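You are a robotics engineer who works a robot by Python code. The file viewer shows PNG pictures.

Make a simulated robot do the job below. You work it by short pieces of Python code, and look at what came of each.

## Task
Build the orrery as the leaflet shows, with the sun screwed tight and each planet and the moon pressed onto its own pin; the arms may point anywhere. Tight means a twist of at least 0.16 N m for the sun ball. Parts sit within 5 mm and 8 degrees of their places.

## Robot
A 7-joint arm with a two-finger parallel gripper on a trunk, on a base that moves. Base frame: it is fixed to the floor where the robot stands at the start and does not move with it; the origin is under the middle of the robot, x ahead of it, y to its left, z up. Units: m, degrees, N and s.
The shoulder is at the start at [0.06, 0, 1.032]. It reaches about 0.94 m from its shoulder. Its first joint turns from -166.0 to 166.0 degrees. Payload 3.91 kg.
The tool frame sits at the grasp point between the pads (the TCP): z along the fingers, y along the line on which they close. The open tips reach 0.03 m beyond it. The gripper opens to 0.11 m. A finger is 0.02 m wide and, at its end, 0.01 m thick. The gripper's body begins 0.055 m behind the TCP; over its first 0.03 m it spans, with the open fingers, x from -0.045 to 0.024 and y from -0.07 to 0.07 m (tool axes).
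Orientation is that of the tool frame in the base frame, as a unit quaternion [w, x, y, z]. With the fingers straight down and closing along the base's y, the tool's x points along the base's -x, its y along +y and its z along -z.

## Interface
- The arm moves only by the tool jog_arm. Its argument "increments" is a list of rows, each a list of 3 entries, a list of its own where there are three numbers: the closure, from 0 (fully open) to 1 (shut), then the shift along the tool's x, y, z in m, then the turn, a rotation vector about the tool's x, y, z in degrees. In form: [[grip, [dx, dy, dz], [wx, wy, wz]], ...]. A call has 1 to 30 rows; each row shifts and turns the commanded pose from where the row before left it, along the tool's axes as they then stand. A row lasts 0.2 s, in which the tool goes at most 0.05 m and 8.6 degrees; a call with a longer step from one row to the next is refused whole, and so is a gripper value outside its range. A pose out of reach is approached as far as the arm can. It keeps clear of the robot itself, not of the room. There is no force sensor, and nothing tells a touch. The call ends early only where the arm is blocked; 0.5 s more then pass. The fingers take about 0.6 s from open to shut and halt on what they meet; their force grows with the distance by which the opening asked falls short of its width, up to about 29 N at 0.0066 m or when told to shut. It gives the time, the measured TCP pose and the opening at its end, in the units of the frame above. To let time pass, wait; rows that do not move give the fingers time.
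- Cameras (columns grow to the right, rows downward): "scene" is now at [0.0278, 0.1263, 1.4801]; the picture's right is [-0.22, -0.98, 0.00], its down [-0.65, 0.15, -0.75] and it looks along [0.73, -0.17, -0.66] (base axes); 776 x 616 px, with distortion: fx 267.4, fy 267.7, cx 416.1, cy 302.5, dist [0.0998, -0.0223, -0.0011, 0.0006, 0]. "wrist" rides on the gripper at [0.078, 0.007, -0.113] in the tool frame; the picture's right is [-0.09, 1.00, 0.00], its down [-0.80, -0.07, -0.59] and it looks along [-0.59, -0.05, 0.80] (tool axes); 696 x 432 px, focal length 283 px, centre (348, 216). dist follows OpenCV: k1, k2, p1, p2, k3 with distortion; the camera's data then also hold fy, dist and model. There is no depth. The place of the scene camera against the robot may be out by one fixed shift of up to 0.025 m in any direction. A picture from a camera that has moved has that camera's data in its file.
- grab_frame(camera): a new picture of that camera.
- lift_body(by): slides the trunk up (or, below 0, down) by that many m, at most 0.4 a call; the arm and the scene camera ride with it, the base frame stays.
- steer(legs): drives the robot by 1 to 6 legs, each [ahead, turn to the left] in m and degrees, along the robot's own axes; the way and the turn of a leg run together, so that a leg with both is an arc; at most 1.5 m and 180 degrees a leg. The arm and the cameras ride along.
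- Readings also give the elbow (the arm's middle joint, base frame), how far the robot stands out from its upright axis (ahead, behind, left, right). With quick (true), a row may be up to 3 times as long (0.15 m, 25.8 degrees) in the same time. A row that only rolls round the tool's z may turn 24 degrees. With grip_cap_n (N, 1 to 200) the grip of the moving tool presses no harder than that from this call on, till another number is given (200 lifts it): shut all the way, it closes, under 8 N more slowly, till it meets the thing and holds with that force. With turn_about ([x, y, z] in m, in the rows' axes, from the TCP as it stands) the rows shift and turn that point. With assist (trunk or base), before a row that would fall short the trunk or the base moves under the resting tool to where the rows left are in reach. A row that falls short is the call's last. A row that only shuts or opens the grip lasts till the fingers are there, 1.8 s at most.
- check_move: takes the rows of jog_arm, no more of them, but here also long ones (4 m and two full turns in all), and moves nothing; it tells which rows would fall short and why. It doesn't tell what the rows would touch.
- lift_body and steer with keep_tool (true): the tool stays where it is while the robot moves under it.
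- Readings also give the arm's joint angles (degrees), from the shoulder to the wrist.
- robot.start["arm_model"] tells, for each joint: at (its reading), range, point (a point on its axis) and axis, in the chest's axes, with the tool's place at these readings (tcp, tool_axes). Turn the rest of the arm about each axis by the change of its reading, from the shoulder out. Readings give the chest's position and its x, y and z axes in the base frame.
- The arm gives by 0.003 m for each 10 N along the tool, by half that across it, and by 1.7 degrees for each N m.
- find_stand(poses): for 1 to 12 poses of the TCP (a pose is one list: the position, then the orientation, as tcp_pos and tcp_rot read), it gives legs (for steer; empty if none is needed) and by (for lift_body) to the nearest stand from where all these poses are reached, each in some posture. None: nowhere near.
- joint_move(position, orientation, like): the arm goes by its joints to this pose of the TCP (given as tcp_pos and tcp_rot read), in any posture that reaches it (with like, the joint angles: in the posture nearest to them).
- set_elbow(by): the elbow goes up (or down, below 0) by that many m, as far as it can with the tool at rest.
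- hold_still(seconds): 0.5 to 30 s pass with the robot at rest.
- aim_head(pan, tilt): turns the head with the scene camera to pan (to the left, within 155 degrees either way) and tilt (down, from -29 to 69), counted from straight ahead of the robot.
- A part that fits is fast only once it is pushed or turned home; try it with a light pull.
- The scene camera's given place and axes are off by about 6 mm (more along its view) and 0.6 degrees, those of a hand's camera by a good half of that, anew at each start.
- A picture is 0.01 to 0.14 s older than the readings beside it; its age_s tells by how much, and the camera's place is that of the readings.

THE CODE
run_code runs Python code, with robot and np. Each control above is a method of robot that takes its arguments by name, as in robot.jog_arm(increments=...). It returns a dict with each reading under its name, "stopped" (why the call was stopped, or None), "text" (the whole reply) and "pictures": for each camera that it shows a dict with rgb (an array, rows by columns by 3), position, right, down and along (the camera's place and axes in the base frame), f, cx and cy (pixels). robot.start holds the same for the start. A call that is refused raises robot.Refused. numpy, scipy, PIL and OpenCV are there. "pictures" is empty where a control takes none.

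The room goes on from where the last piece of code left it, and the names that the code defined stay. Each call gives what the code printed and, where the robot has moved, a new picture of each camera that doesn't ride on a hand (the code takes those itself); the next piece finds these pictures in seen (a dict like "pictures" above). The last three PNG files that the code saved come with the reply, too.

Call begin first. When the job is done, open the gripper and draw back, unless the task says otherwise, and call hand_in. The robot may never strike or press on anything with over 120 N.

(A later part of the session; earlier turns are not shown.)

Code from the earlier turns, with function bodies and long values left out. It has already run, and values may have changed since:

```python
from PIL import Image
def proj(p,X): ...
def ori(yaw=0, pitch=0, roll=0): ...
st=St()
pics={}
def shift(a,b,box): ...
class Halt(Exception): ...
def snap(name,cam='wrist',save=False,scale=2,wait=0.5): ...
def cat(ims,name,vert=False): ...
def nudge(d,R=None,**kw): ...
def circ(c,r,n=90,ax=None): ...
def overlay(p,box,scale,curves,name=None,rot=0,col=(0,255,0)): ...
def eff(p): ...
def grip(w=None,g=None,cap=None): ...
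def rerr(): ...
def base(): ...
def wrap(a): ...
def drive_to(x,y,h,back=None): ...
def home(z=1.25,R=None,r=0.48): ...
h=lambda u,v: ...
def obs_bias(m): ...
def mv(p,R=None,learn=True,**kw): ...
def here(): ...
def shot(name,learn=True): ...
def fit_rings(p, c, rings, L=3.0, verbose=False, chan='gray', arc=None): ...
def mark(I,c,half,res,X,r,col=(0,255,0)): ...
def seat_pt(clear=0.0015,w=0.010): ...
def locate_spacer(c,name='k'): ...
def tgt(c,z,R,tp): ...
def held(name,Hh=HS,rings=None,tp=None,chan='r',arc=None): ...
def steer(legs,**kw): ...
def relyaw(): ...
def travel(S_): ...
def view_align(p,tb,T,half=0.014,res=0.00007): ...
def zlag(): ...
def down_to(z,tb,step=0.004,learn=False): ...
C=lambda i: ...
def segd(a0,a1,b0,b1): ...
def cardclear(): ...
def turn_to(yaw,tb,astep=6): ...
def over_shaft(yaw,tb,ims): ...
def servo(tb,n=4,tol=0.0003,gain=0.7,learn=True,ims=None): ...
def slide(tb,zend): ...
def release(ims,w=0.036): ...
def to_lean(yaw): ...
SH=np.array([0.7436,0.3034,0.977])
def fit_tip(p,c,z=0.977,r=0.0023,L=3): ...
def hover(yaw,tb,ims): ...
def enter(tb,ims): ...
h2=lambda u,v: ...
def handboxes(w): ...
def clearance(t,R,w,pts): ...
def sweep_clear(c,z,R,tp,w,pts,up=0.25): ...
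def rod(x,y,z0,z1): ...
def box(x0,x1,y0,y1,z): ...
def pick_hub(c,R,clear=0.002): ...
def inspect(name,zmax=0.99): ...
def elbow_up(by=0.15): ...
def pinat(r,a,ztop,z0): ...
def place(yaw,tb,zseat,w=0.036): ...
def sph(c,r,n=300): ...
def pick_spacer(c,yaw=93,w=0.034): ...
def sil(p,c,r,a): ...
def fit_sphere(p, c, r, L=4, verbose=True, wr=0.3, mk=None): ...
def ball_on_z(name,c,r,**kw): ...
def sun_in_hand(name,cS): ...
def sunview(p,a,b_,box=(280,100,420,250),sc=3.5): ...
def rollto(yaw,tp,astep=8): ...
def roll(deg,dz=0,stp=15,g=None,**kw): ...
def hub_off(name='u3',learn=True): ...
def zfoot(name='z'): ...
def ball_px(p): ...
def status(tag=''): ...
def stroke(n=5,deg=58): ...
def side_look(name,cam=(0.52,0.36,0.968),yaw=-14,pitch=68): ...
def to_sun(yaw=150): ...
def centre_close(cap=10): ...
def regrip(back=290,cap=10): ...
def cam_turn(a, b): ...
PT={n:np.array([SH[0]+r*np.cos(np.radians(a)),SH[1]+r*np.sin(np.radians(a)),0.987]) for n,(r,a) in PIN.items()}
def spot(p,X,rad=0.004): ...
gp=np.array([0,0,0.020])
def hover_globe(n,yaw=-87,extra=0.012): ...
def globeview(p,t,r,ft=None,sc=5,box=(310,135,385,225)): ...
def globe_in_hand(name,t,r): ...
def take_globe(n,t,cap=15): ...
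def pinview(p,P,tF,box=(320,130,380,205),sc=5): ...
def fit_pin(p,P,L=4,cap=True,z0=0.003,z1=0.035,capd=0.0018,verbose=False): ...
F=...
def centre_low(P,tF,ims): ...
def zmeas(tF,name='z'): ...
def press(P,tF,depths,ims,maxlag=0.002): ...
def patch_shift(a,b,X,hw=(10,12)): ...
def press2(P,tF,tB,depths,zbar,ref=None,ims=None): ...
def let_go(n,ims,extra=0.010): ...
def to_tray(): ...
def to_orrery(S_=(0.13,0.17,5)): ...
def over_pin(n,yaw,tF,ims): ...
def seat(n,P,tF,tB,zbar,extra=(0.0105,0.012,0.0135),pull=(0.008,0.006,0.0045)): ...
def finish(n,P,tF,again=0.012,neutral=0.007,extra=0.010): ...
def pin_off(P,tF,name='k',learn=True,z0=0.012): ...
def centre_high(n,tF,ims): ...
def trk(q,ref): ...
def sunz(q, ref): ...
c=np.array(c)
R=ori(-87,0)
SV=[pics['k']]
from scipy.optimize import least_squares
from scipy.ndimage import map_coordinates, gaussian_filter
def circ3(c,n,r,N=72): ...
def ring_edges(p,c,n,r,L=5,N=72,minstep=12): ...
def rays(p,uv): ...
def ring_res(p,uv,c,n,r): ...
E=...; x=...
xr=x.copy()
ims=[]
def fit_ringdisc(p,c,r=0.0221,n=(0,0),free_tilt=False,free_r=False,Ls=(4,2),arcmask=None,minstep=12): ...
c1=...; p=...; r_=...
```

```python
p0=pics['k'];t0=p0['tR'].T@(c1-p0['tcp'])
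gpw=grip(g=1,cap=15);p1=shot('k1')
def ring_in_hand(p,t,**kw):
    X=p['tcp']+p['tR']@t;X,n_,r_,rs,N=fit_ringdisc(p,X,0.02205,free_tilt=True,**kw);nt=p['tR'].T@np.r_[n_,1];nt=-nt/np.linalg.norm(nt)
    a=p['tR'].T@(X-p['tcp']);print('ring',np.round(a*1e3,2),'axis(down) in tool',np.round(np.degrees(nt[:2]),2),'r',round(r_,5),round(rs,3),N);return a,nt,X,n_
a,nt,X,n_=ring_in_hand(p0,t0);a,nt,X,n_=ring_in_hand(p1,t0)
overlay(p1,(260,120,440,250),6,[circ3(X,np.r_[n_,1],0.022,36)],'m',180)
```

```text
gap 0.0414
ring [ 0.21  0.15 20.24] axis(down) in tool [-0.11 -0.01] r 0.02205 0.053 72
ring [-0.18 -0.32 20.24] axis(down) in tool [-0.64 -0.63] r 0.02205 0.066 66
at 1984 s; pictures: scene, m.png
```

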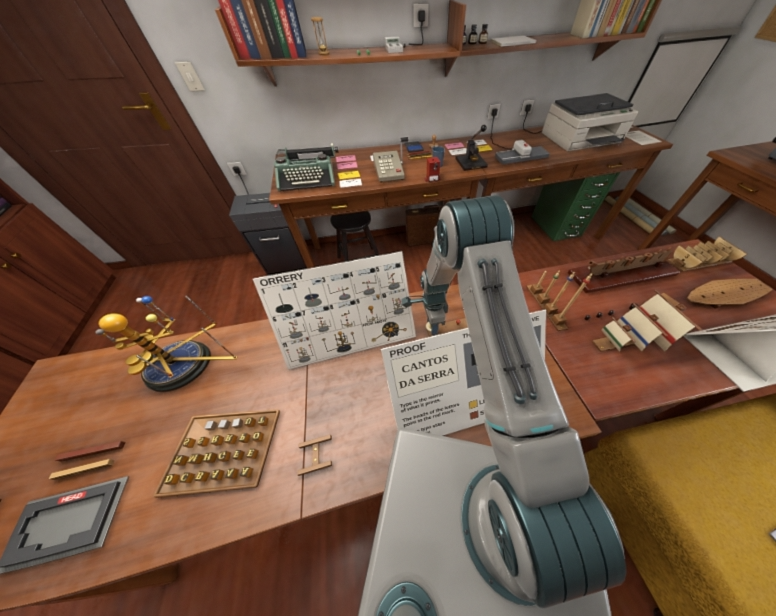

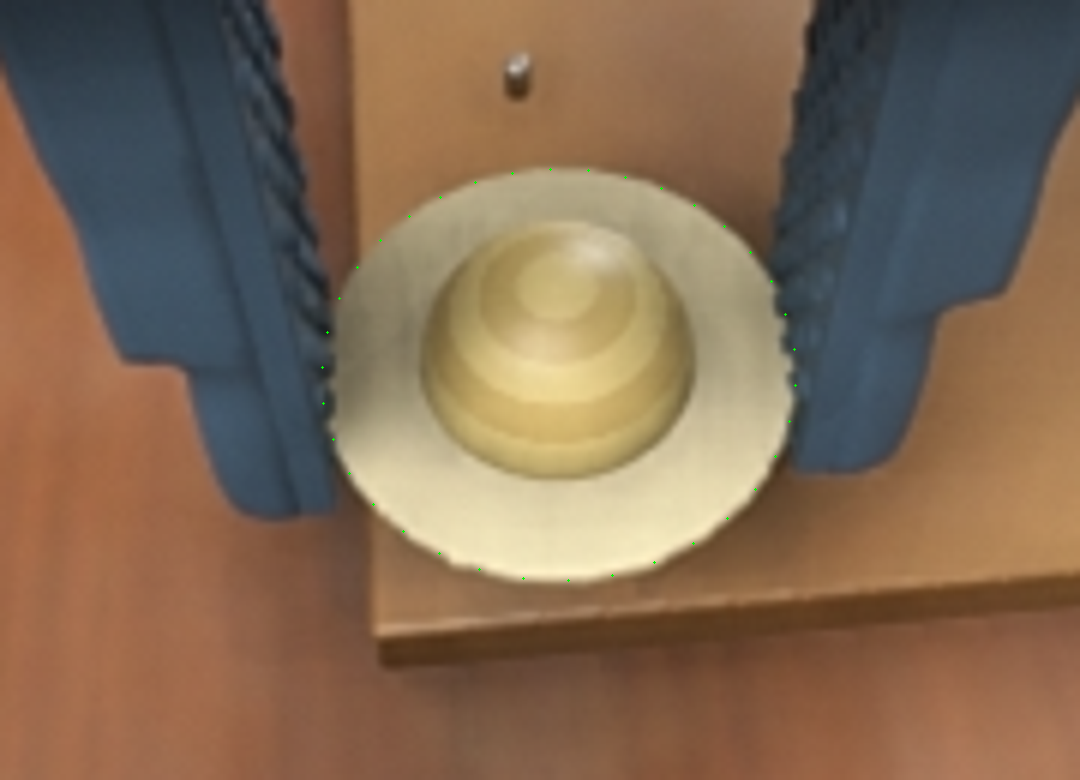

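```python
mv(here()+[0,0,0.010],step=0.003);p=shot('k');a,nt,X,n_=ring_in_hand(p,a)
mv(here()+[0,0,0.025],step=0.01);p=shot('k');a,nt,X,n_=ring_in_hand(p,a);print(st.last['finger_gap'])
overlay(p,(260,100,440,250),5,[circ3(X,np.r_[n_,1],0.022,36)],'m',180)
```

```text
ring [-0.15 -0.3  20.24] axis(down) in tool [-0.68 -0.7 ] r 0.02205 0.065 65
ring [-0.14 -0.27 20.24] axis(down) in tool [-0.56 -0.92] r 0.02205 0.069 63
0.0414
at 1987 s; pictures: scene, m.png
```

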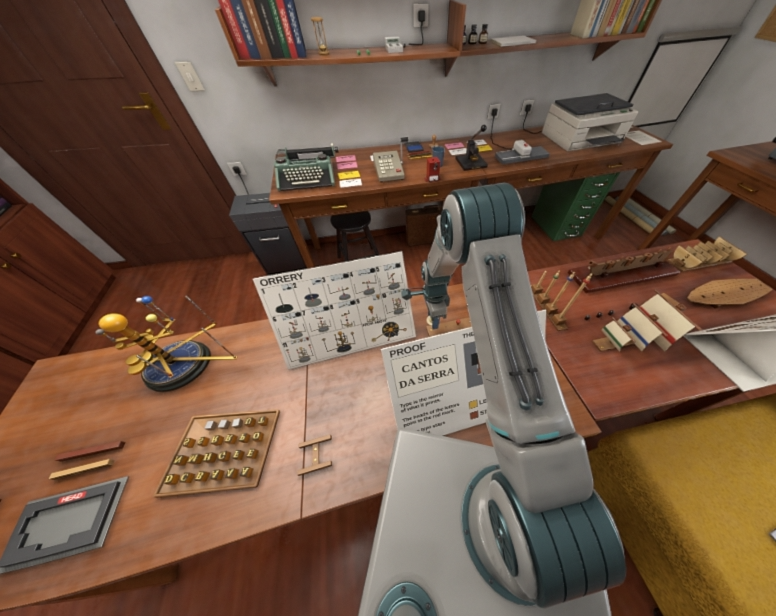

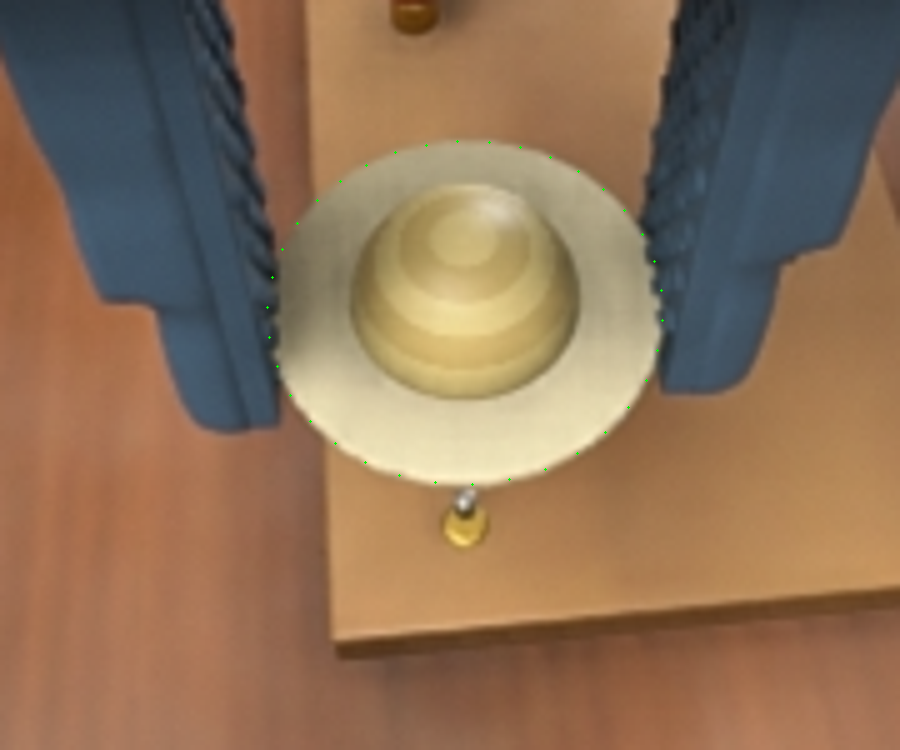

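```python
p=pics['k'];pg=np.array([0.7243,-0.4975,0.7915])
u,v=proj(p,pg)[0].astype(int)
ims=[overlay(p,(u-25,v-25,u+25,v+25),9,[circ(pg,0.004,12),[pg+[0,0,0.003]]],None,180)]
mv(here()+[0,0.0,0.03],step=0.01);p=shot('k');u,v=proj(p,pg)[0].astype(int)
ims.append(overlay(p,(u-25,v-25,u+25,v+25),9,[circ(pg,0.004,12),[pg+[0,0,0.003]]],None,180))
mv(here()+[0,0.05,0.0],step=0.01);p=shot('k');u,v=proj(p,pg)[0].astype(int)
ims.append(overlay(p,(u-25,v-25,u+25,v+25),9,[circ(pg,0.004,12),[pg+[0,0,0.003]]],None,180))
cat(ims,'m');overlay(p,(260,60,440,250),5,[],'m2',180)
```

```text
at 1990 s; pictures: scene, m.png, m2.png
```

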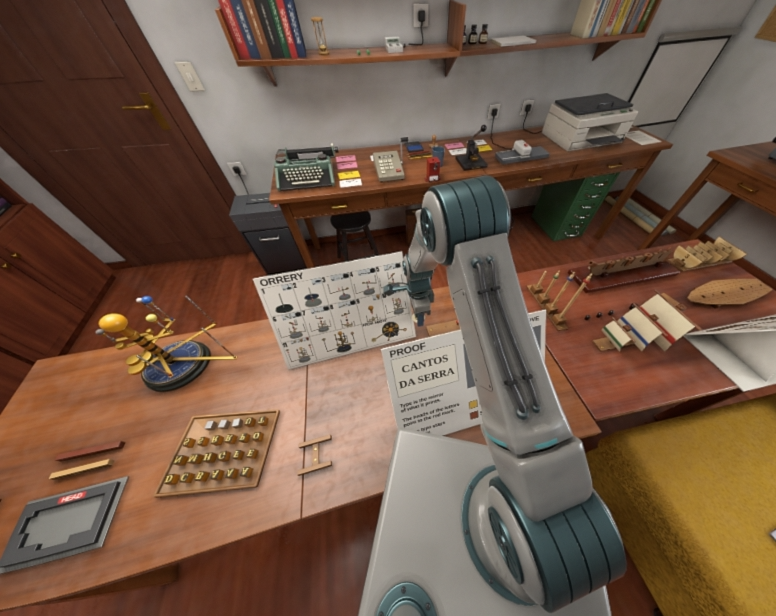

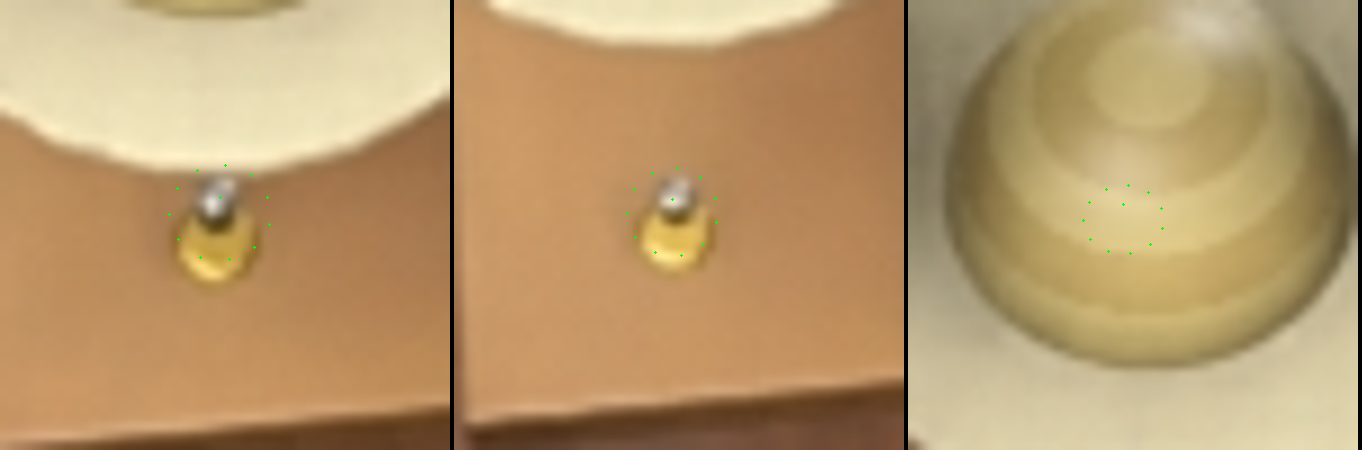

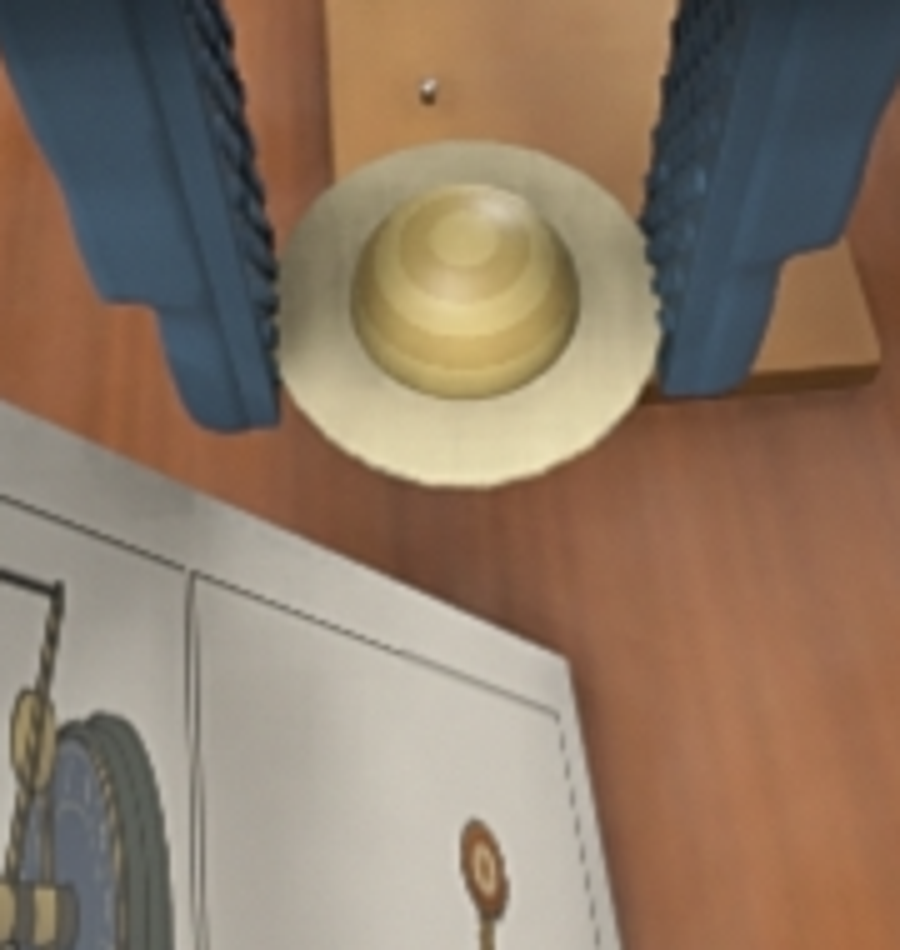

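```python
mv(here()+[0,-0.06,0.0],step=0.015);print(cardclear())
to_orrery();print(base(),relyaw())
p=shot('k');a,nt,X,n_=ring_in_hand(p,a);print(st.last['finger_gap'])
Image.fromarray(p['rgb']).rotate(180).resize((1392,864),Image.BICUBIC).save('m.png')
```

```text
0.175
base [0.1295, 0.1588, 4.4] gap 0.0414 q [-7.6, 10.6, -8.0, 105.2, 1.3, 64.4, 65.7]
(array([0.1295, 0.1588]), 4.4) -62.26216397700779
ring [-0.48 -0.22 20.24] axis(down) in tool [ 0.58 -0.31] r 0.02205 0.071 53
0.0414
at 2009 s; pictures: scene, m.png
```

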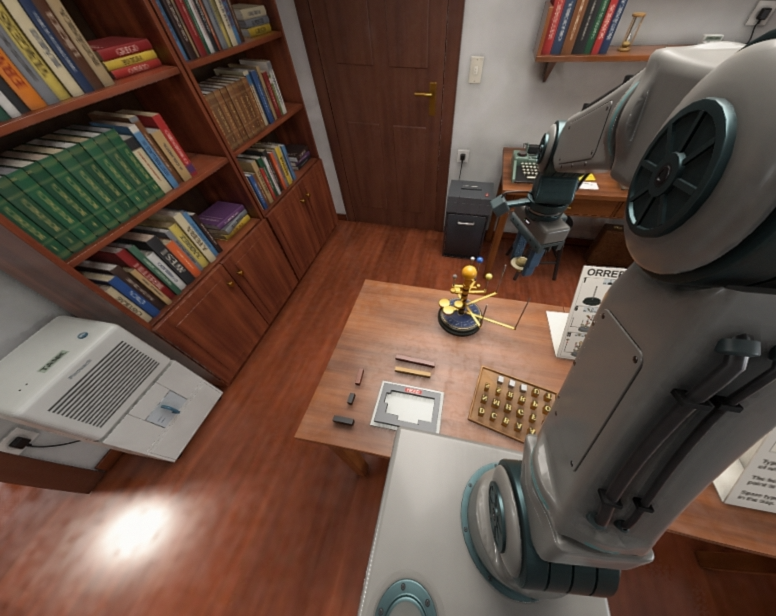

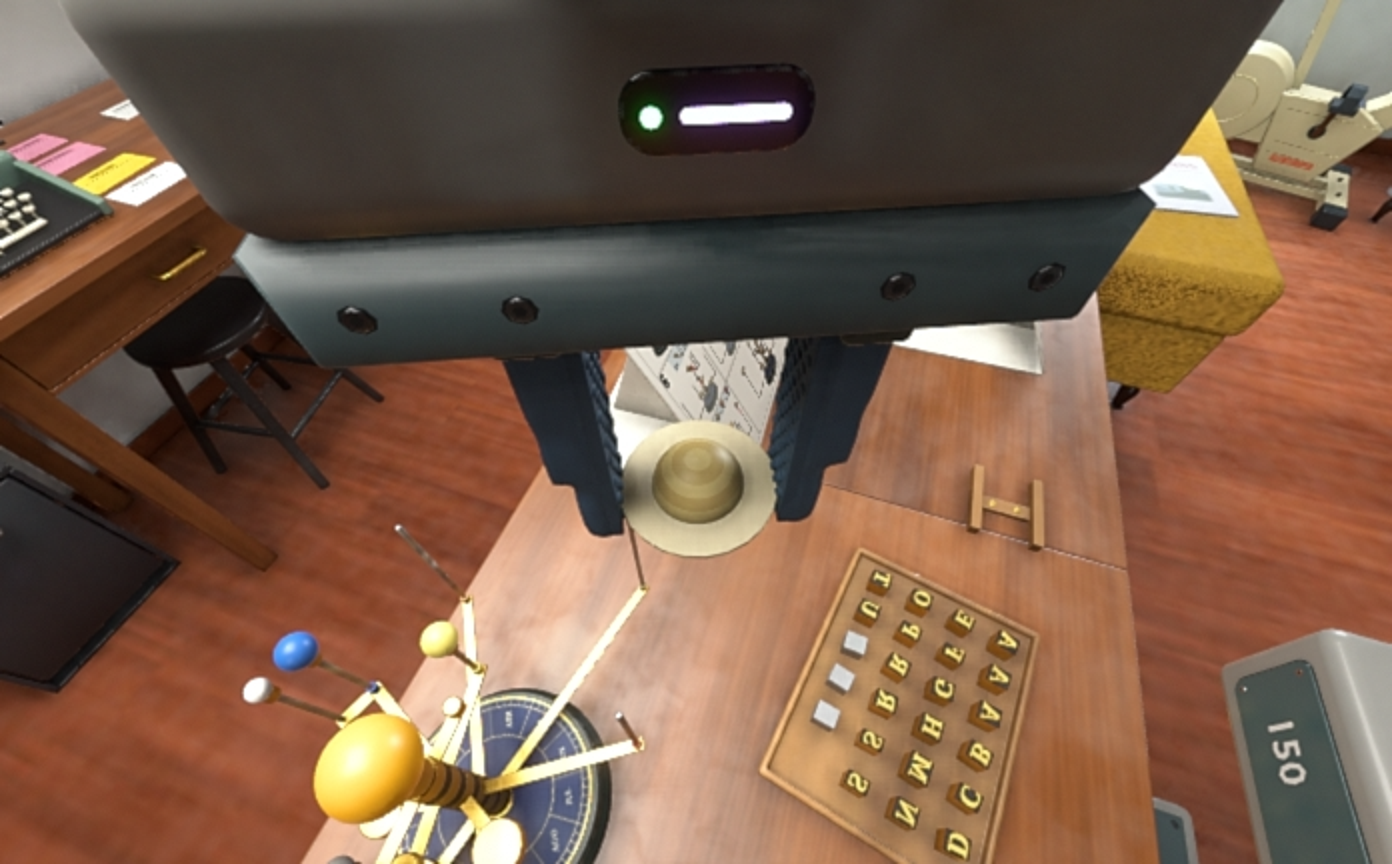

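```python
Z1=0.035
tB=np.array([-0.00015,-0.0003,0.0205]);tF=np.array([-0.0003,-0.0004,0.0407])
P=PT['saturn'].copy();R=ori(-10,0)
mv(tgt(P,1.11,R,tF),R,astep=8)
if abs(st.last['joint angles'][2])>25: elbow_up()
mv(tgt(P,1.065,R,tF),R)
mv(tgt(P,P[2]+0.052,R,tF),step=0.012);p=shot('k');P1=fit_pin(p,P,L=6,cap=False,verbose=True);P2,sc=spot(p,P1,0.0035);print('pin',P,P1,P2,sc)
a,nt,X,n_=ring_in_hand(p,a);print(st.last['joint angles'])
cat([pinview(p,P2,tF,(310,70,390,190),7),overlay(p,(200,30,500,260),3,[],None,180)],'m')
```

```text
pin d [ 0.1   0.2  -0.15] 36 0.04
pin [0.71   0.1206 0.9869] [0.7102 0.1207 0.9869] [0.7107 0.1206 0.9869] 80.52188110351562
ring [-0.71 -0.28 20.24] axis(down) in tool [ 0.57 -0.67] r 0.02205 0.086 62
[7.0, 29.5, -2.3, 97.7, 1.4, 52.8, 4.3]
at 2014 s; pictures: scene, m.png
```

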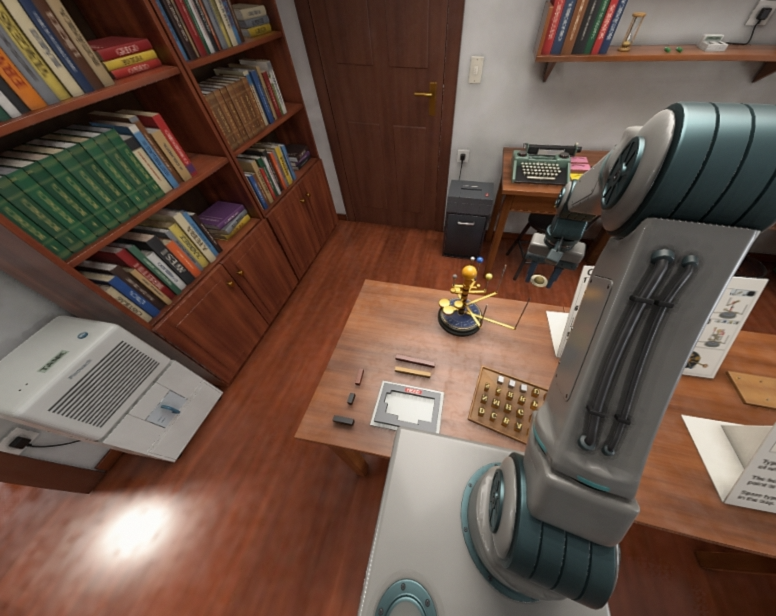

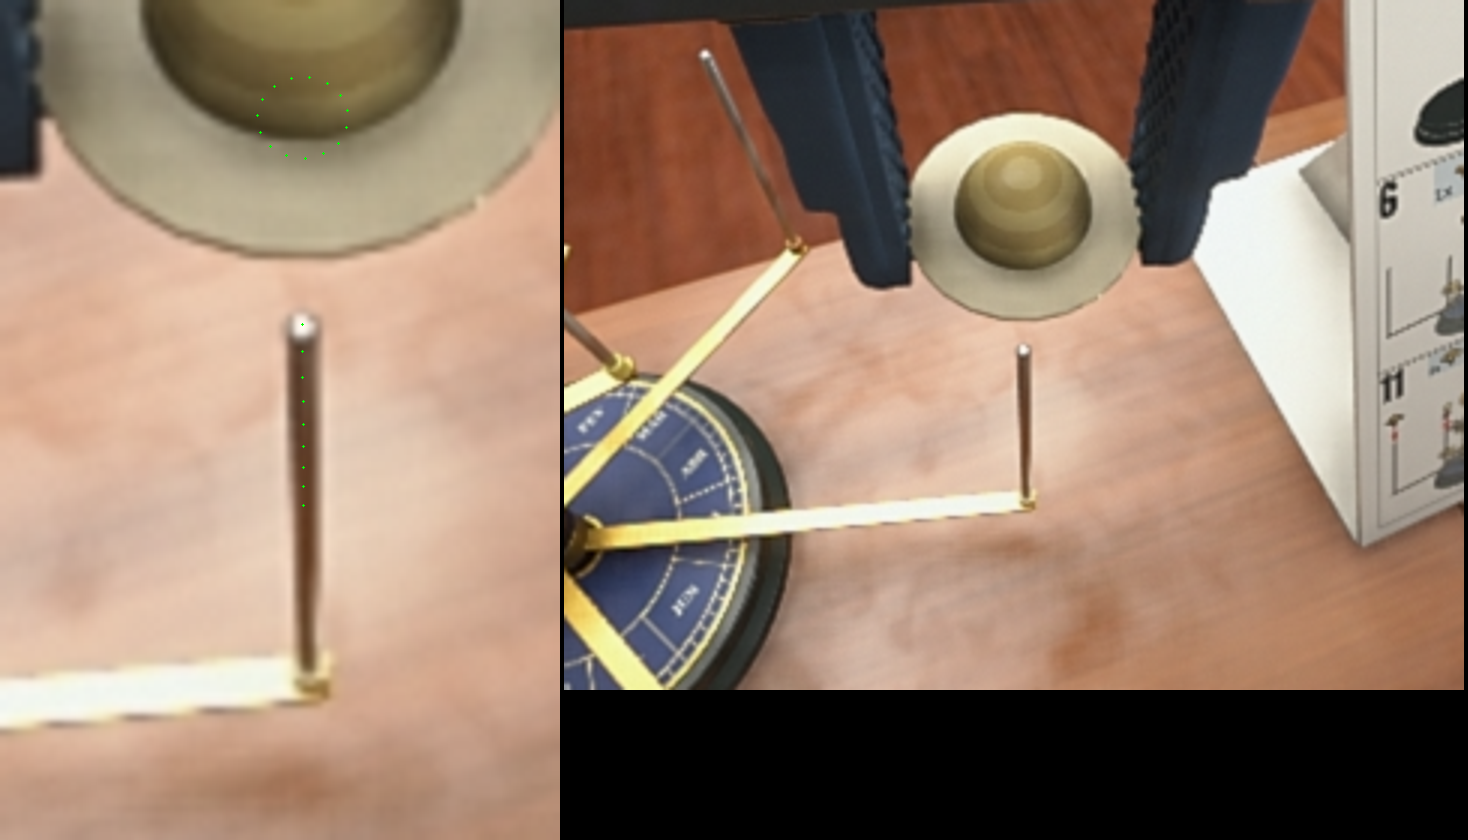

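```python
print('globe shift vs tray',shift(pics['k1'],pics['k'],(328,178,368,214)))
PT['saturn']=P2;mv(tgt(P2,P[2]+0.042,R,tF),step=0.005)
ims=[];P=centre_high('saturn',tF,ims);pH=pics['k']
def lower_pin(p,Q,z0=0.04,z1=0.08): return fit_pin(p,Q,L=3.5,cap=False,z0=z0,z1=z1)
def bar_line(p,P,zb,r0=0.012,r1=0.06,hw=0.003):
    # tangential offset of the bar's centre line near the pin
    rad=np.r_[P[:2]-SH[:2],0];rad/=np.linalg.norm(rad);tan=np.array([-rad[1],rad[0],0])
    s=np.arange(-0.009,0.009,0.0001);img=p['rgb'].astype(float);img=img[...,1]-0.3*img[...,2]
    pr=np.mean([map_coordinates(img,proj(p,np.r_[P[:2],zb]-rad*q+s[:,None]*tan)[:,::-1].T,order=3,mode='nearest') for q in np.linspace(r0,r1,25)],0)
    g=np.gradient(gaussian_filter(pr,3))
    def pk(g):
        i=g.argmax();w=np.clip(g-0.5*g[i],0,None)*(abs(np.arange(len(g))-i)<15);return (w*s).sum()/w.sum()
    a_,b_=pk(g),pk(-g);return (a_+b_)/2,b_-a_,tan
SH=np.array(SH,float)
Ptop=fit_pin(pH,P,cap=False,z1=0.025);Plow=lower_pin(pH,P);oL=(pH['tR'].T@(Ptop-Plow))[1];print('lower pin offset',oL*1e3)
Ps,_=spot(pH,Ptop,0.0013);b0,w0,tan=bar_line(pH,Ps,0.826);print('bar',b0*1e3,w0*1e3,tan@pH['tR'])
def low_err(P,tF,zb,name='k'):
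    p=shot(name);F=p['tcp']+p['tR']@tF;Q=np.array([F[0],F[1],P[2]])
    ey=(p['tR'].T@(lower_pin(p,Q)-Q))[1]+oL;b,w,tan=bar_line(p,Q,zb);ex=(b-b0)*(tan@p['tR'][:,0]);return p,ex,ey,F,w
for h in (0.03,0.018,0.008,0.003):
    down_to(P[2]+h,tF,0.004);p,ex,ey,F,w=low_err(P,tF,0.826);print(h,'ex %.2f ey %.2f w %.1f'%(ex*1e3,ey*1e3,w*1e3),'by pose',np.round(p['tR'].T@(P-F)*1e3,2),np.round(rerr(),2))
ims.append(pinview(p,np.r_[F[:2],P[2]],tF,(320,70,380,190),5));cat(ims,'m')
```

```text
Traceback (most recent call last):
  File "code143", line 1, in <module>
    print('globe shift vs tray',shift(pics['k1'],pics['k'],(328,178,368,214)))
                                ~~~~~^^^^^^^^^^^^^^^^^^^^^^^^^^^^^^^^^^^^^^^^
  File "code11", line 11, in shift
    cc,W=cv2.findTransformECC(A,B,W,cv2.MOTION_TRANSLATION,(3,100,1e-6),None,3)
         ~~~~~~~~~~~~~~~~~~~~^^^^^^^^^^^^^^^^^^^^^^^^^^^^^^^^^^^^^^^^^^^^^^^^^^
cv2.error: OpenCV(4.12.0) /io/opencv/modules/video/src/ecc.cpp:589: error: (-7:Iterations do not converge) The algorithm stopped before its convergence. The correlation is going to be minimized. Images may be uncorrelated or non-overlapped in function 'findTransformECC'
at 2014 s; pictures: none, as the robot has not moved
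```

```python
cat([overlay(q,(300,145,400,230),7,[circ3(pics[q]['tcp']+pics[q]['tR']@np.array([-0.00015,-0.0003,0.02024]),[0,0,1],0.022,36),circ3(pics[q]['tcp']+pics[q]['tR']@np.array([-0.00015,-0.0003,0.0205-0.0125]),[0,0,1],0.0036,12)],None,180) for q in ('k1','k')],'m2')
PT['saturn']=P2;mv(tgt(P2,P[2]+0.042,R,tF),step=0.005)
ims=[];P=centre_high('saturn',tF,ims);pH=pics['k']
def lower_pin(p,Q,z0=0.04,z1=0.08): return fit_pin(p,Q,L=3.5,cap=False,z0=z0,z1=z1)
def bar_line(p,P,zb,r0=0.012,r1=0.06,hw=0.003):
    rad=np.r_[P[:2]-SH[:2],0];rad/=np.linalg.norm(rad);tan=np.array([-rad[1],rad[0],0])
    s=np.arange(-0.009,0.009,0.0001);img=p['rgb'].astype(float);img=img[...,1]-0.3*img[...,2]
    pr=np.mean([map_coordinates(img,proj(p,np.r_[P[:2],zb]-rad*q+s[:,None]*tan)[:,::-1].T,order=3,mode='nearest') for q in np.linspace(r0,r1,25)],0)
    g=np.gradient(gaussian_filter(pr,3))
    def pk(g):
        i=g.argmax();w=np.clip(g-0.5*g[i],0,None)*(abs(np.arange(len(g))-i)<15);return (w*s).sum()/w.sum()
    a_,b_=pk(g),pk(-g);return (a_+b_)/2,b_-a_,tan
SH=np.array(SH,float)
Ptop=fit_pin(pH,P,cap=False,z1=0.025);Plow=lower_pin(pH,P);oL=(pH['tR'].T@(Ptop-Plow))[1];print('lower pin offset',oL*1e3)
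Ps,_=spot(pH,Ptop,0.0013);b0,w0,tan=bar_line(pH,Ps,0.826);print('bar',b0*1e3,w0*1e3,tan@pH['tR'])
def low_err(P,tF,zb,name='k'):
    p=shot(name);F=p['tcp']+p['tR']@tF;Q=np.array([F[0],F[1],P[2]])
    ey=(p['tR'].T@(lower_pin(p,Q)-Q))[1]+oL;b,w,tan=bar_line(p,Q,zb);ex=(b-b0)*(tan@p['tR'][:,0]);return p,ex,ey,F,w
for h in (0.03,0.018,0.008,0.003):
    down_to(P[2]+h,tF,0.004);p,ex,ey,F,w=low_err(P,tF,0.826);print(h,'ex %.2f ey %.2f w %.1f'%(ex*1e3,ey*1e3,w*1e3),'by pose',np.round(p['tR'].T@(P-F)*1e3,2),np.round(rerr(),2))
ims.append(pinview(p,np.r_[F[:2],P[2]],tF,(320,70,380,190),5));cat(ims,'m')
```

```text
high [[-0.34, -0.76], [0.36, 0.04]] [0.7106 0.1207 0.9869] 84
lower pin offset 0.17382362950330907
bar 0.6075954137575049 7.781881178034794 [-1.     -0.0031 -0.0016]
0.03 ex 0.69 ey -0.08 w 7.7 by pose [ 0.52 -0.08 30.16] [-0.1   0.12  0.1 ]
0.018 ex 1.01 ey -0.52 w 7.5 by pose [ 0.56 -0.23 17.99] [-0.1   0.12  0.1 ]
0.008 ex 1.36 ey 0.76 w 7.5 by pose [ 0.56 -0.03  8.06] [-0.1   0.12  0.1 ]
0.003 ex 1.21 ey 0.66 w 7.7 by pose [ 0.75 -0.05  3.12] [-0.1   0.12  0.1 ]
at 2022 s; pictures: scene, m2.png, m.png
```

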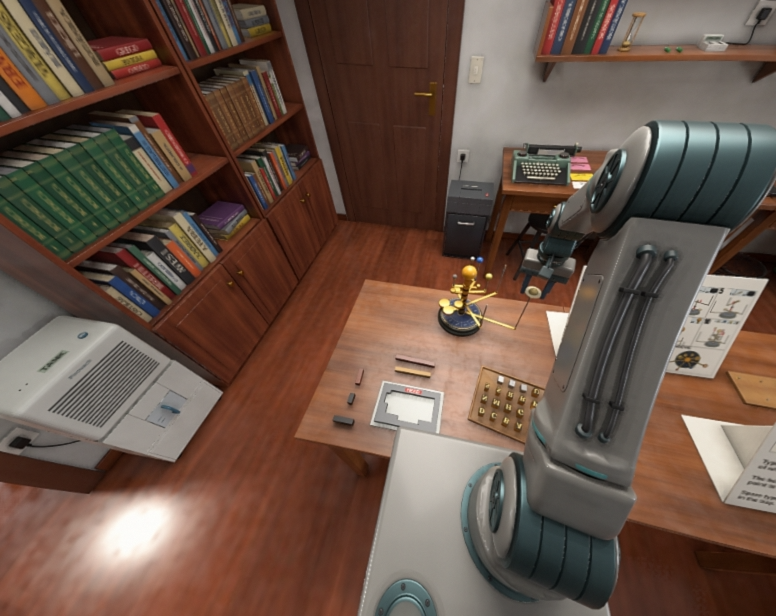

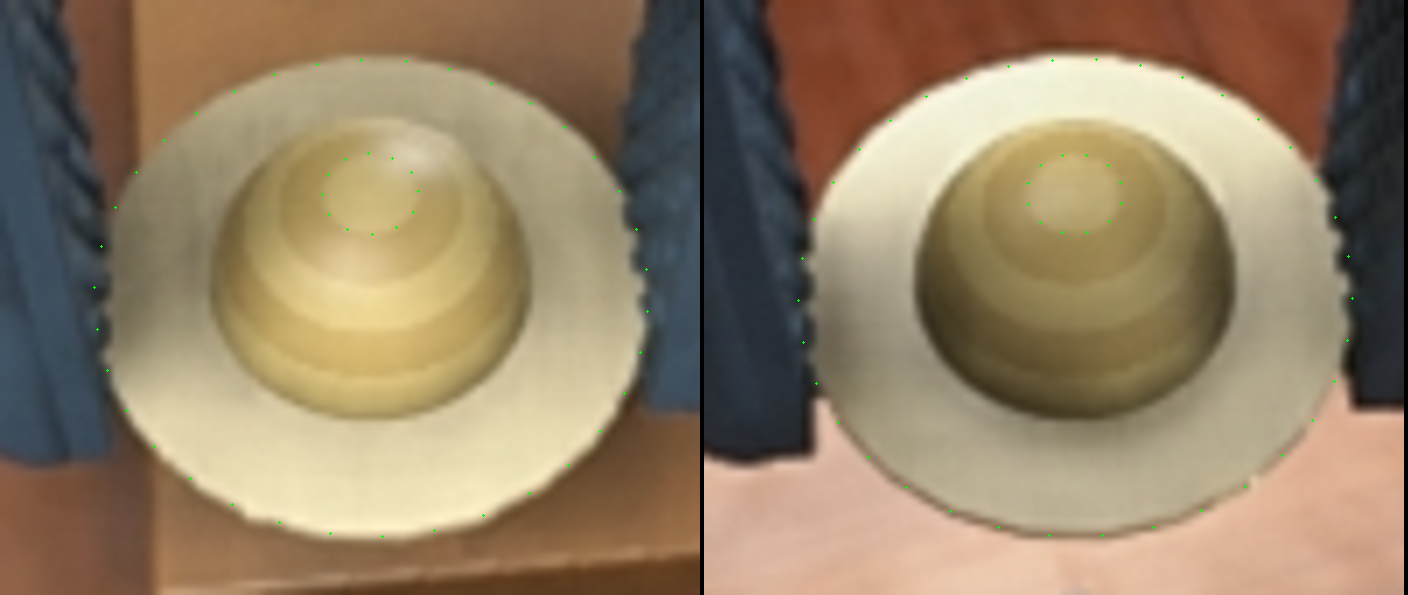

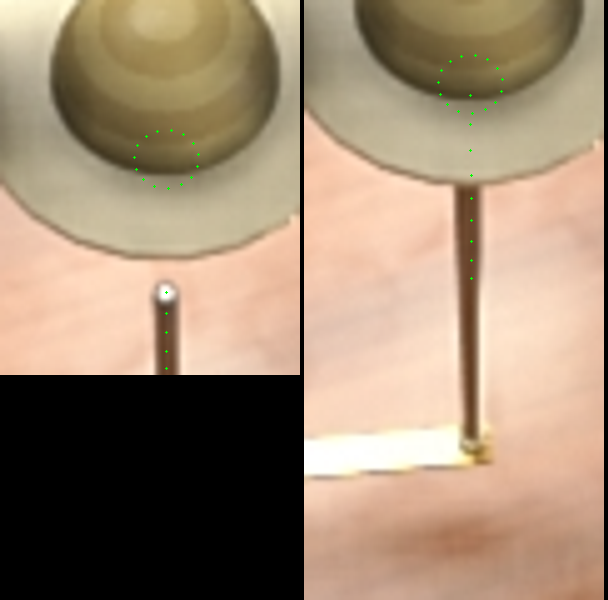

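```python
for i in range(6):
    exm=0.5*(ex+(p['tR'].T@(P-F))[0])
    if abs(exm)<0.0004 and abs(ey)<0.00035: break
    nudge(st.R@[exm*0.7,ey*0.6,0]);p,ex,ey,F,w=low_err(P,tF,0.826);print('ex %.2f ey %.2f'%(ex*1e3,ey*1e3),'by pose',np.round(p['tR'].T@(P-F)*1e3,2))
def ps(ref,q,X,hw=(10,12)): return np.round(patch_shift(ref,q,np.array(X),hw).astype(float),2).tolist()
def watch(P,tF,tB,zb,depths,ref,ims=None,follow=0,guard=True):
    er=eff(ref)
    for d in depths:
        down_to(P[2]-d,tF,0.0015);zf=zmeas(tF);q=pics['z']
        sg=ps(ref,q,er['tcp']+er['tR']@(tB-[0,0,0.006]),(16,14))
        print('cmd %.1f in %.1f'%(d*1e3,(P[2]-zf)*1e3),'globe',sg,'collar',ps(ref,q,[P[0],P[1],zb],(8,8)),'hub',ps(ref,q,SH[:2].tolist()+[0.815],(14,14)),np.round(rerr(),2),st.last['finger_gap'])
        if ims is not None: ims.append(overlay('z',(325,80,370,230),4,[],None,180))
        if guard and (abs(np.array(sg)).max()>1.2 or (d<0.005 and zf-(P[2]-d)>0.0022)): raise Halt('not entering')
snap('z');ref=pics['z'];ims=[]
try: watch(P,tF,tB,0.828,(0.0,0.0015,0.003,0.0045,0.006,0.0075),ref,ims)
finally: cat(ims,'m')
```

```text
ex 4.60 ey 0.10 by pose [ 0.07 -0.4   3.24]
ex 2.83 ey 0.10 by pose [-1.58 -0.49  3.25]
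ex -1.90 ey -0.82 by pose [-2.14 -0.61  3.24]
ex -0.84 ey -0.23 by pose [-0.62 -0.16  3.26]
ex 4.56 ey -0.79 by pose [-0.04 -0.08  3.25]
ex -0.59 ey -0.45 by pose [-1.59  0.34  3.21]
cmd 0.0 in -0.5 globe [-0.01, -0.02] collar [0.25, 0.97] hub [1.23, 1.17] [-0.1   0.12  0.1 ] 0.0414
cmd 1.5 in 0.7 globe [-0.06, -0.02] collar [0.94, 0.38] hub [2.6, 1.29] [0.  0.  0.1] 0.0414
cmd 3.0 in 3.1 globe [-0.05, -0.01] collar [0.66, 1.33] hub [3.02, 1.87] [-0.1   0.12  0.1 ] 0.0414
cmd 4.5 in 4.7 globe [-0.04, 0.01] collar [-0.02, 2.14] hub [2.8, 2.61] [-0.1   0.12  0.1 ] 0.0414
cmd 6.0 in 5.0 globe [-0.07, -0.01] collar [0.52, 1.7] hub [4.0, 2.29] [-0.1   0.12  0.1 ] 0.0414
cmd 7.5 in 7.2 globe [-0.05, 0.01] collar [1.46, 4.41] hub [5.5, 2.65] [0.  0.  0.1] 0.0414
at 2035 s; pictures: scene, m.png
```

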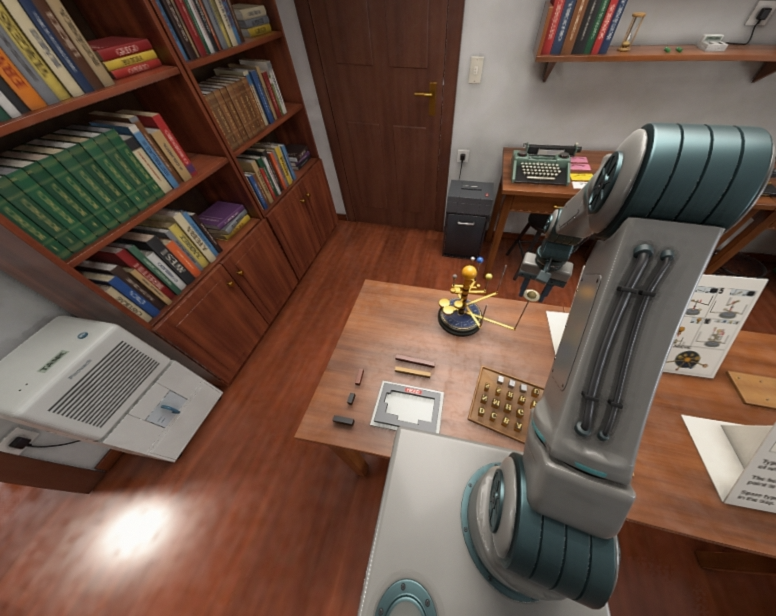

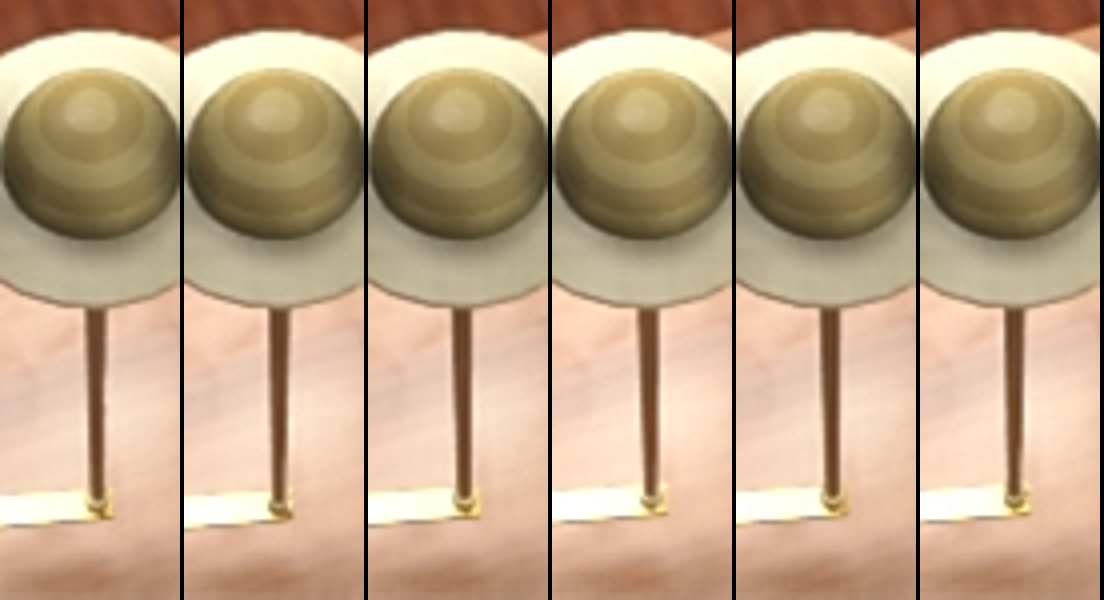

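```python
def pin_state(q,P,tF):
    e=eff(q);F=e['tcp']+e['tR']@tF;Q=np.array([F[0],F[1],P[2]])
    A=fit_pin(e,Q,L=4,cap=False,z0=0.048,z1=0.075);B=fit_pin(e,Q,L=6,cap=False,z0=0.115,z1=0.145)
    ya,yb=(e['tR'].T@(A-Q))[1],(e['tR'].T@(B-Q))[1];return 'pin y upper %.2f lower %.2f tilt %.2f'%(ya*1e3,yb*1e3,np.degrees((yb-ya)/0.0685))
print(pin_state(pics['z'],P,tF));ims=[];ref2=pics['z']
for d in (0.009,0.0105,0.012,0.013):
    watch(P,tF,tB,0.828,(d,),ref2,ims);print('    ',pin_state(pics['z'],P,tF))
cat(ims,'m')
```

```text
pin y upper -0.20 lower -0.13 tilt 0.05
cmd 9.0 in 8.0 globe [-0.02, -0.01] collar [0.11, -0.11] hub [0.35, -0.22] [-0.11  0.01  0.1 ] 0.0414
     pin y upper -0.06 lower 0.36 tilt 0.35
cmd 10.5 in 8.8 globe [-0.02, 0.09] collar [0.57, 0.04] hub [1.06, -0.1] [-0.11  0.01  0.1 ] 0.0414
     pin y upper 0.06 lower 0.65 tilt 0.49
cmd 12.0 in 9.6 globe [-0.07, 0.18] collar [1.58, -0.57] hub [3.09, 0.22] [-0.11  0.01  0.1 ] 0.0414
     pin y upper 0.70 lower 1.63 tilt 0.78
cmd 13.0 in 10.5 globe [-0.09, 0.22] collar [nan, nan] hub [4.59, 0.22] [ 0.23 -0.02 -0.02] 0.0414
     pin y upper 0.64 lower 1.86 tilt 1.02
at 2039 s; pictures: scene, m.png
```

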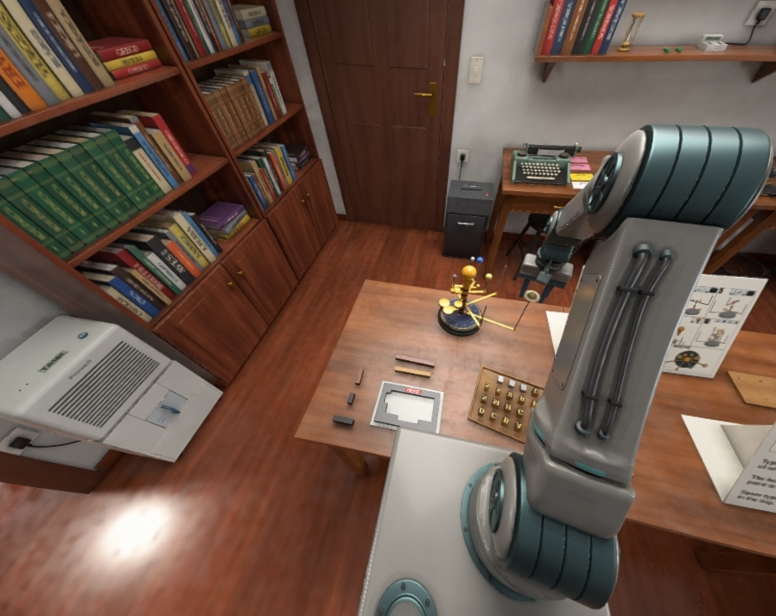

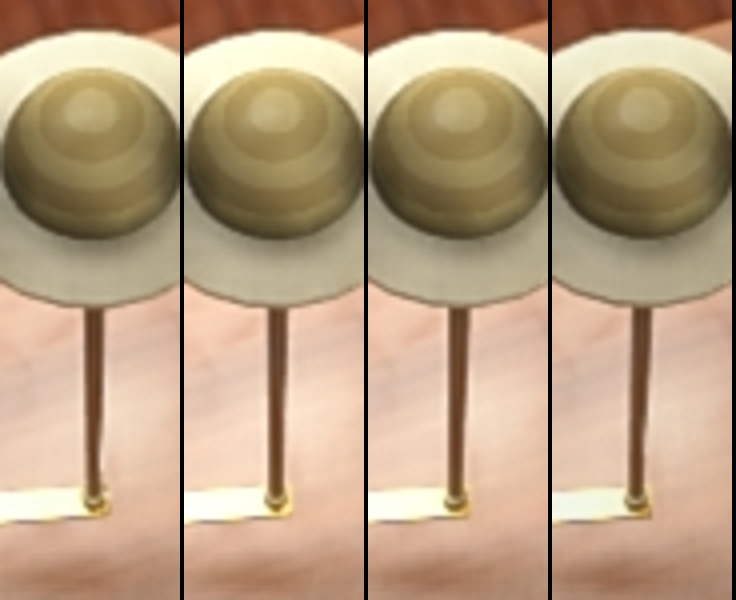

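```python
ims=[]
for d in (0.010,0.008,0.007,0.006,0.0053):
    watch(P,tF,tB,0.828,(d,),ref2,ims);print('    ',pin_state(pics['z'],P,tF))
cat(ims,'m')
```

```text
cmd 10.0 in 9.3 globe [-0.07, 0.2] collar [1.37, 0.19] hub [2.58, -0.16] [ 0.1  -0.12 -0.02] 0.0413
     pin y upper 0.51 lower 1.14 tilt 0.53
cmd 8.0 in 8.0 globe [-0.08, 0.23] collar [1.04, -0.17] hub [1.33, 0.25] [ 0.23 -0.02 -0.02] 0.0414
     pin y upper 0.47 lower 0.86 tilt 0.33
cmd 7.0 in 8.0 globe [-0.14, 0.19] collar [1.14, -0.07] hub [1.46, 0.27] [ 0.23 -0.02 -0.02] 0.0414
     pin y upper 0.48 lower 0.88 tilt 0.33
cmd 6.0 in 7.0 globe [-0.11, 0.2] collar [0.77, -0.0] hub [0.78, 0.21] [ 0.24  0.09 -0.02] 0.0413
     pin y upper 0.30 lower 0.12 tilt -0.15
cmd 5.3 in 6.5 globe [-0.08, 0.14] collar [0.44, -0.11] hub [0.32, 0.23] [ 0.24  0.09 -0.13] 0.0413
     pin y upper 0.08 lower -0.03 tilt -0.09
at 2044 s; pictures: scene, m.png
```

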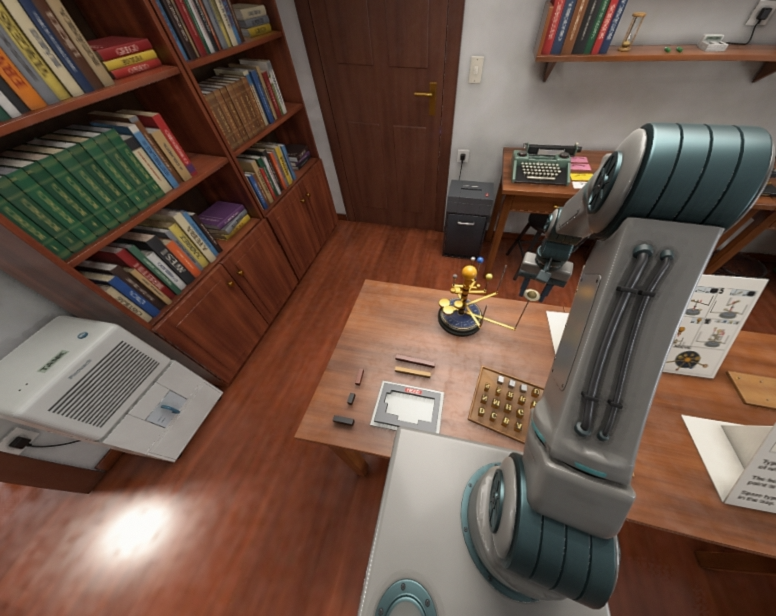

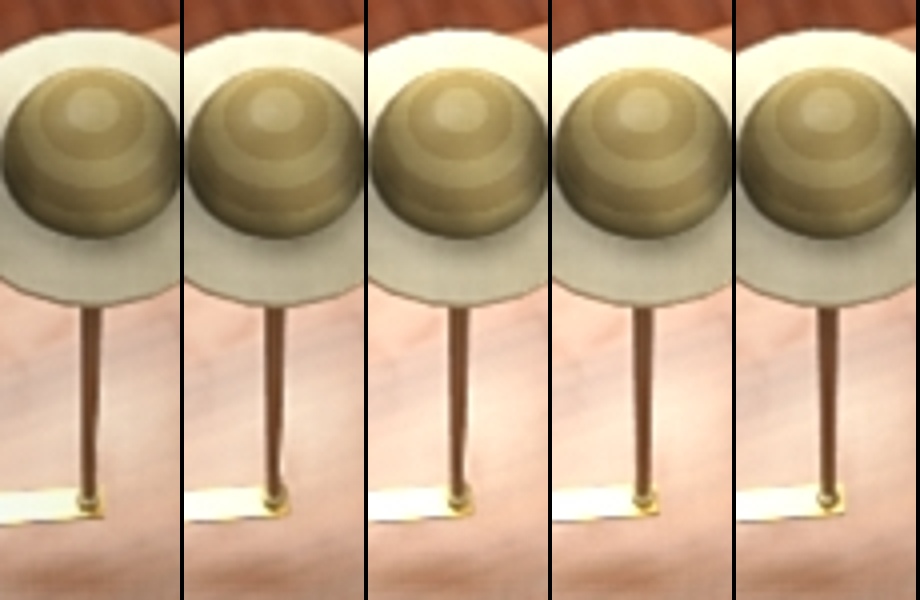

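```python
ims=[]
for d in (0.0046,0.004,0.0034):
    watch(P,tF,tB,0.828,(d,),ref2,ims,guard=False);print('    ',pin_state(pics['z'],P,tF))
    q=pics['z'];lag=(P[2]-zmeas(tF))-d
    print('    lag %.1f'%(lag*1e3),pin_state(pics['z'],P,tF))
    if lag>0.0016: break
cat(ims,'m')
```

```text
cmd 4.6 in 6.3 globe [-0.12, 0.17] collar [0.4, 0.6] hub [0.26, 0.14] [ 0.24  0.09 -0.13] 0.0413
     pin y upper 0.04 lower -0.06 tilt -0.09
    lag 2.0 pin y upper -0.01 lower -0.12 tilt -0.09
at 2045 s; pictures: scene, m.png
```

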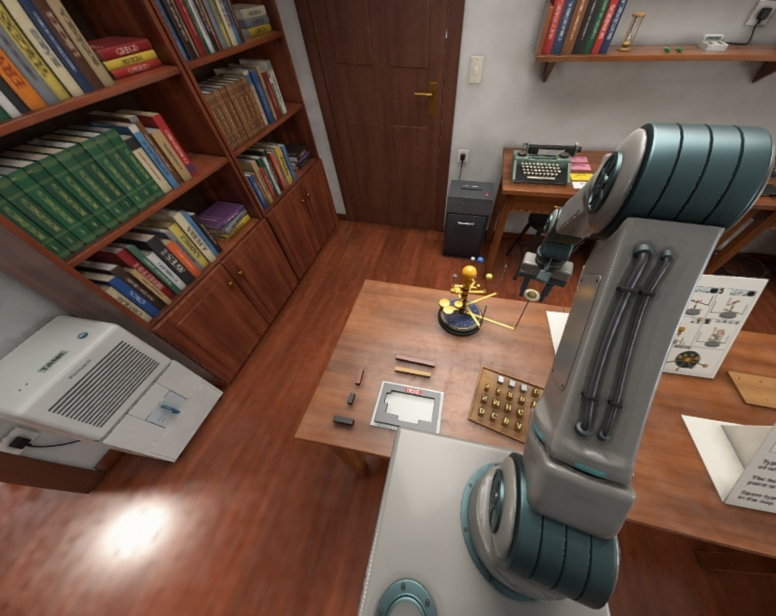

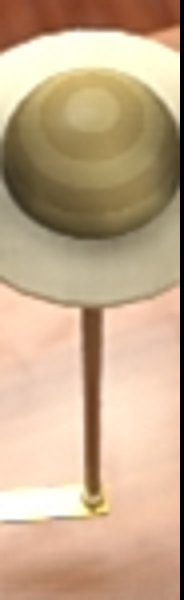

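```python
ims=[]
for d in (0.0039,0.0032):
    watch(P,tF,tB,0.828,(d,),ref2,ims,guard=False);print('    ',pin_state(pics['z'],P,tF))
cat(ims,'m')
```

```text
cmd 3.9 in 5.2 globe [-0.02, 0.09] collar [-0.5, 0.08] hub [-1.37, 0.31] [ 0.24  0.09 -0.02] 0.0413
     pin y upper -0.31 lower -0.87 tilt -0.47
cmd 3.2 in 5.2 globe [0.15, 0.16] collar [-0.83, 0.03] hub [-1.76, 0.28] [ 0.12  0.1  -0.02] 0.0413
     pin y upper -0.29 lower -0.78 tilt -0.41
at 2047 s; pictures: scene, m.png
```

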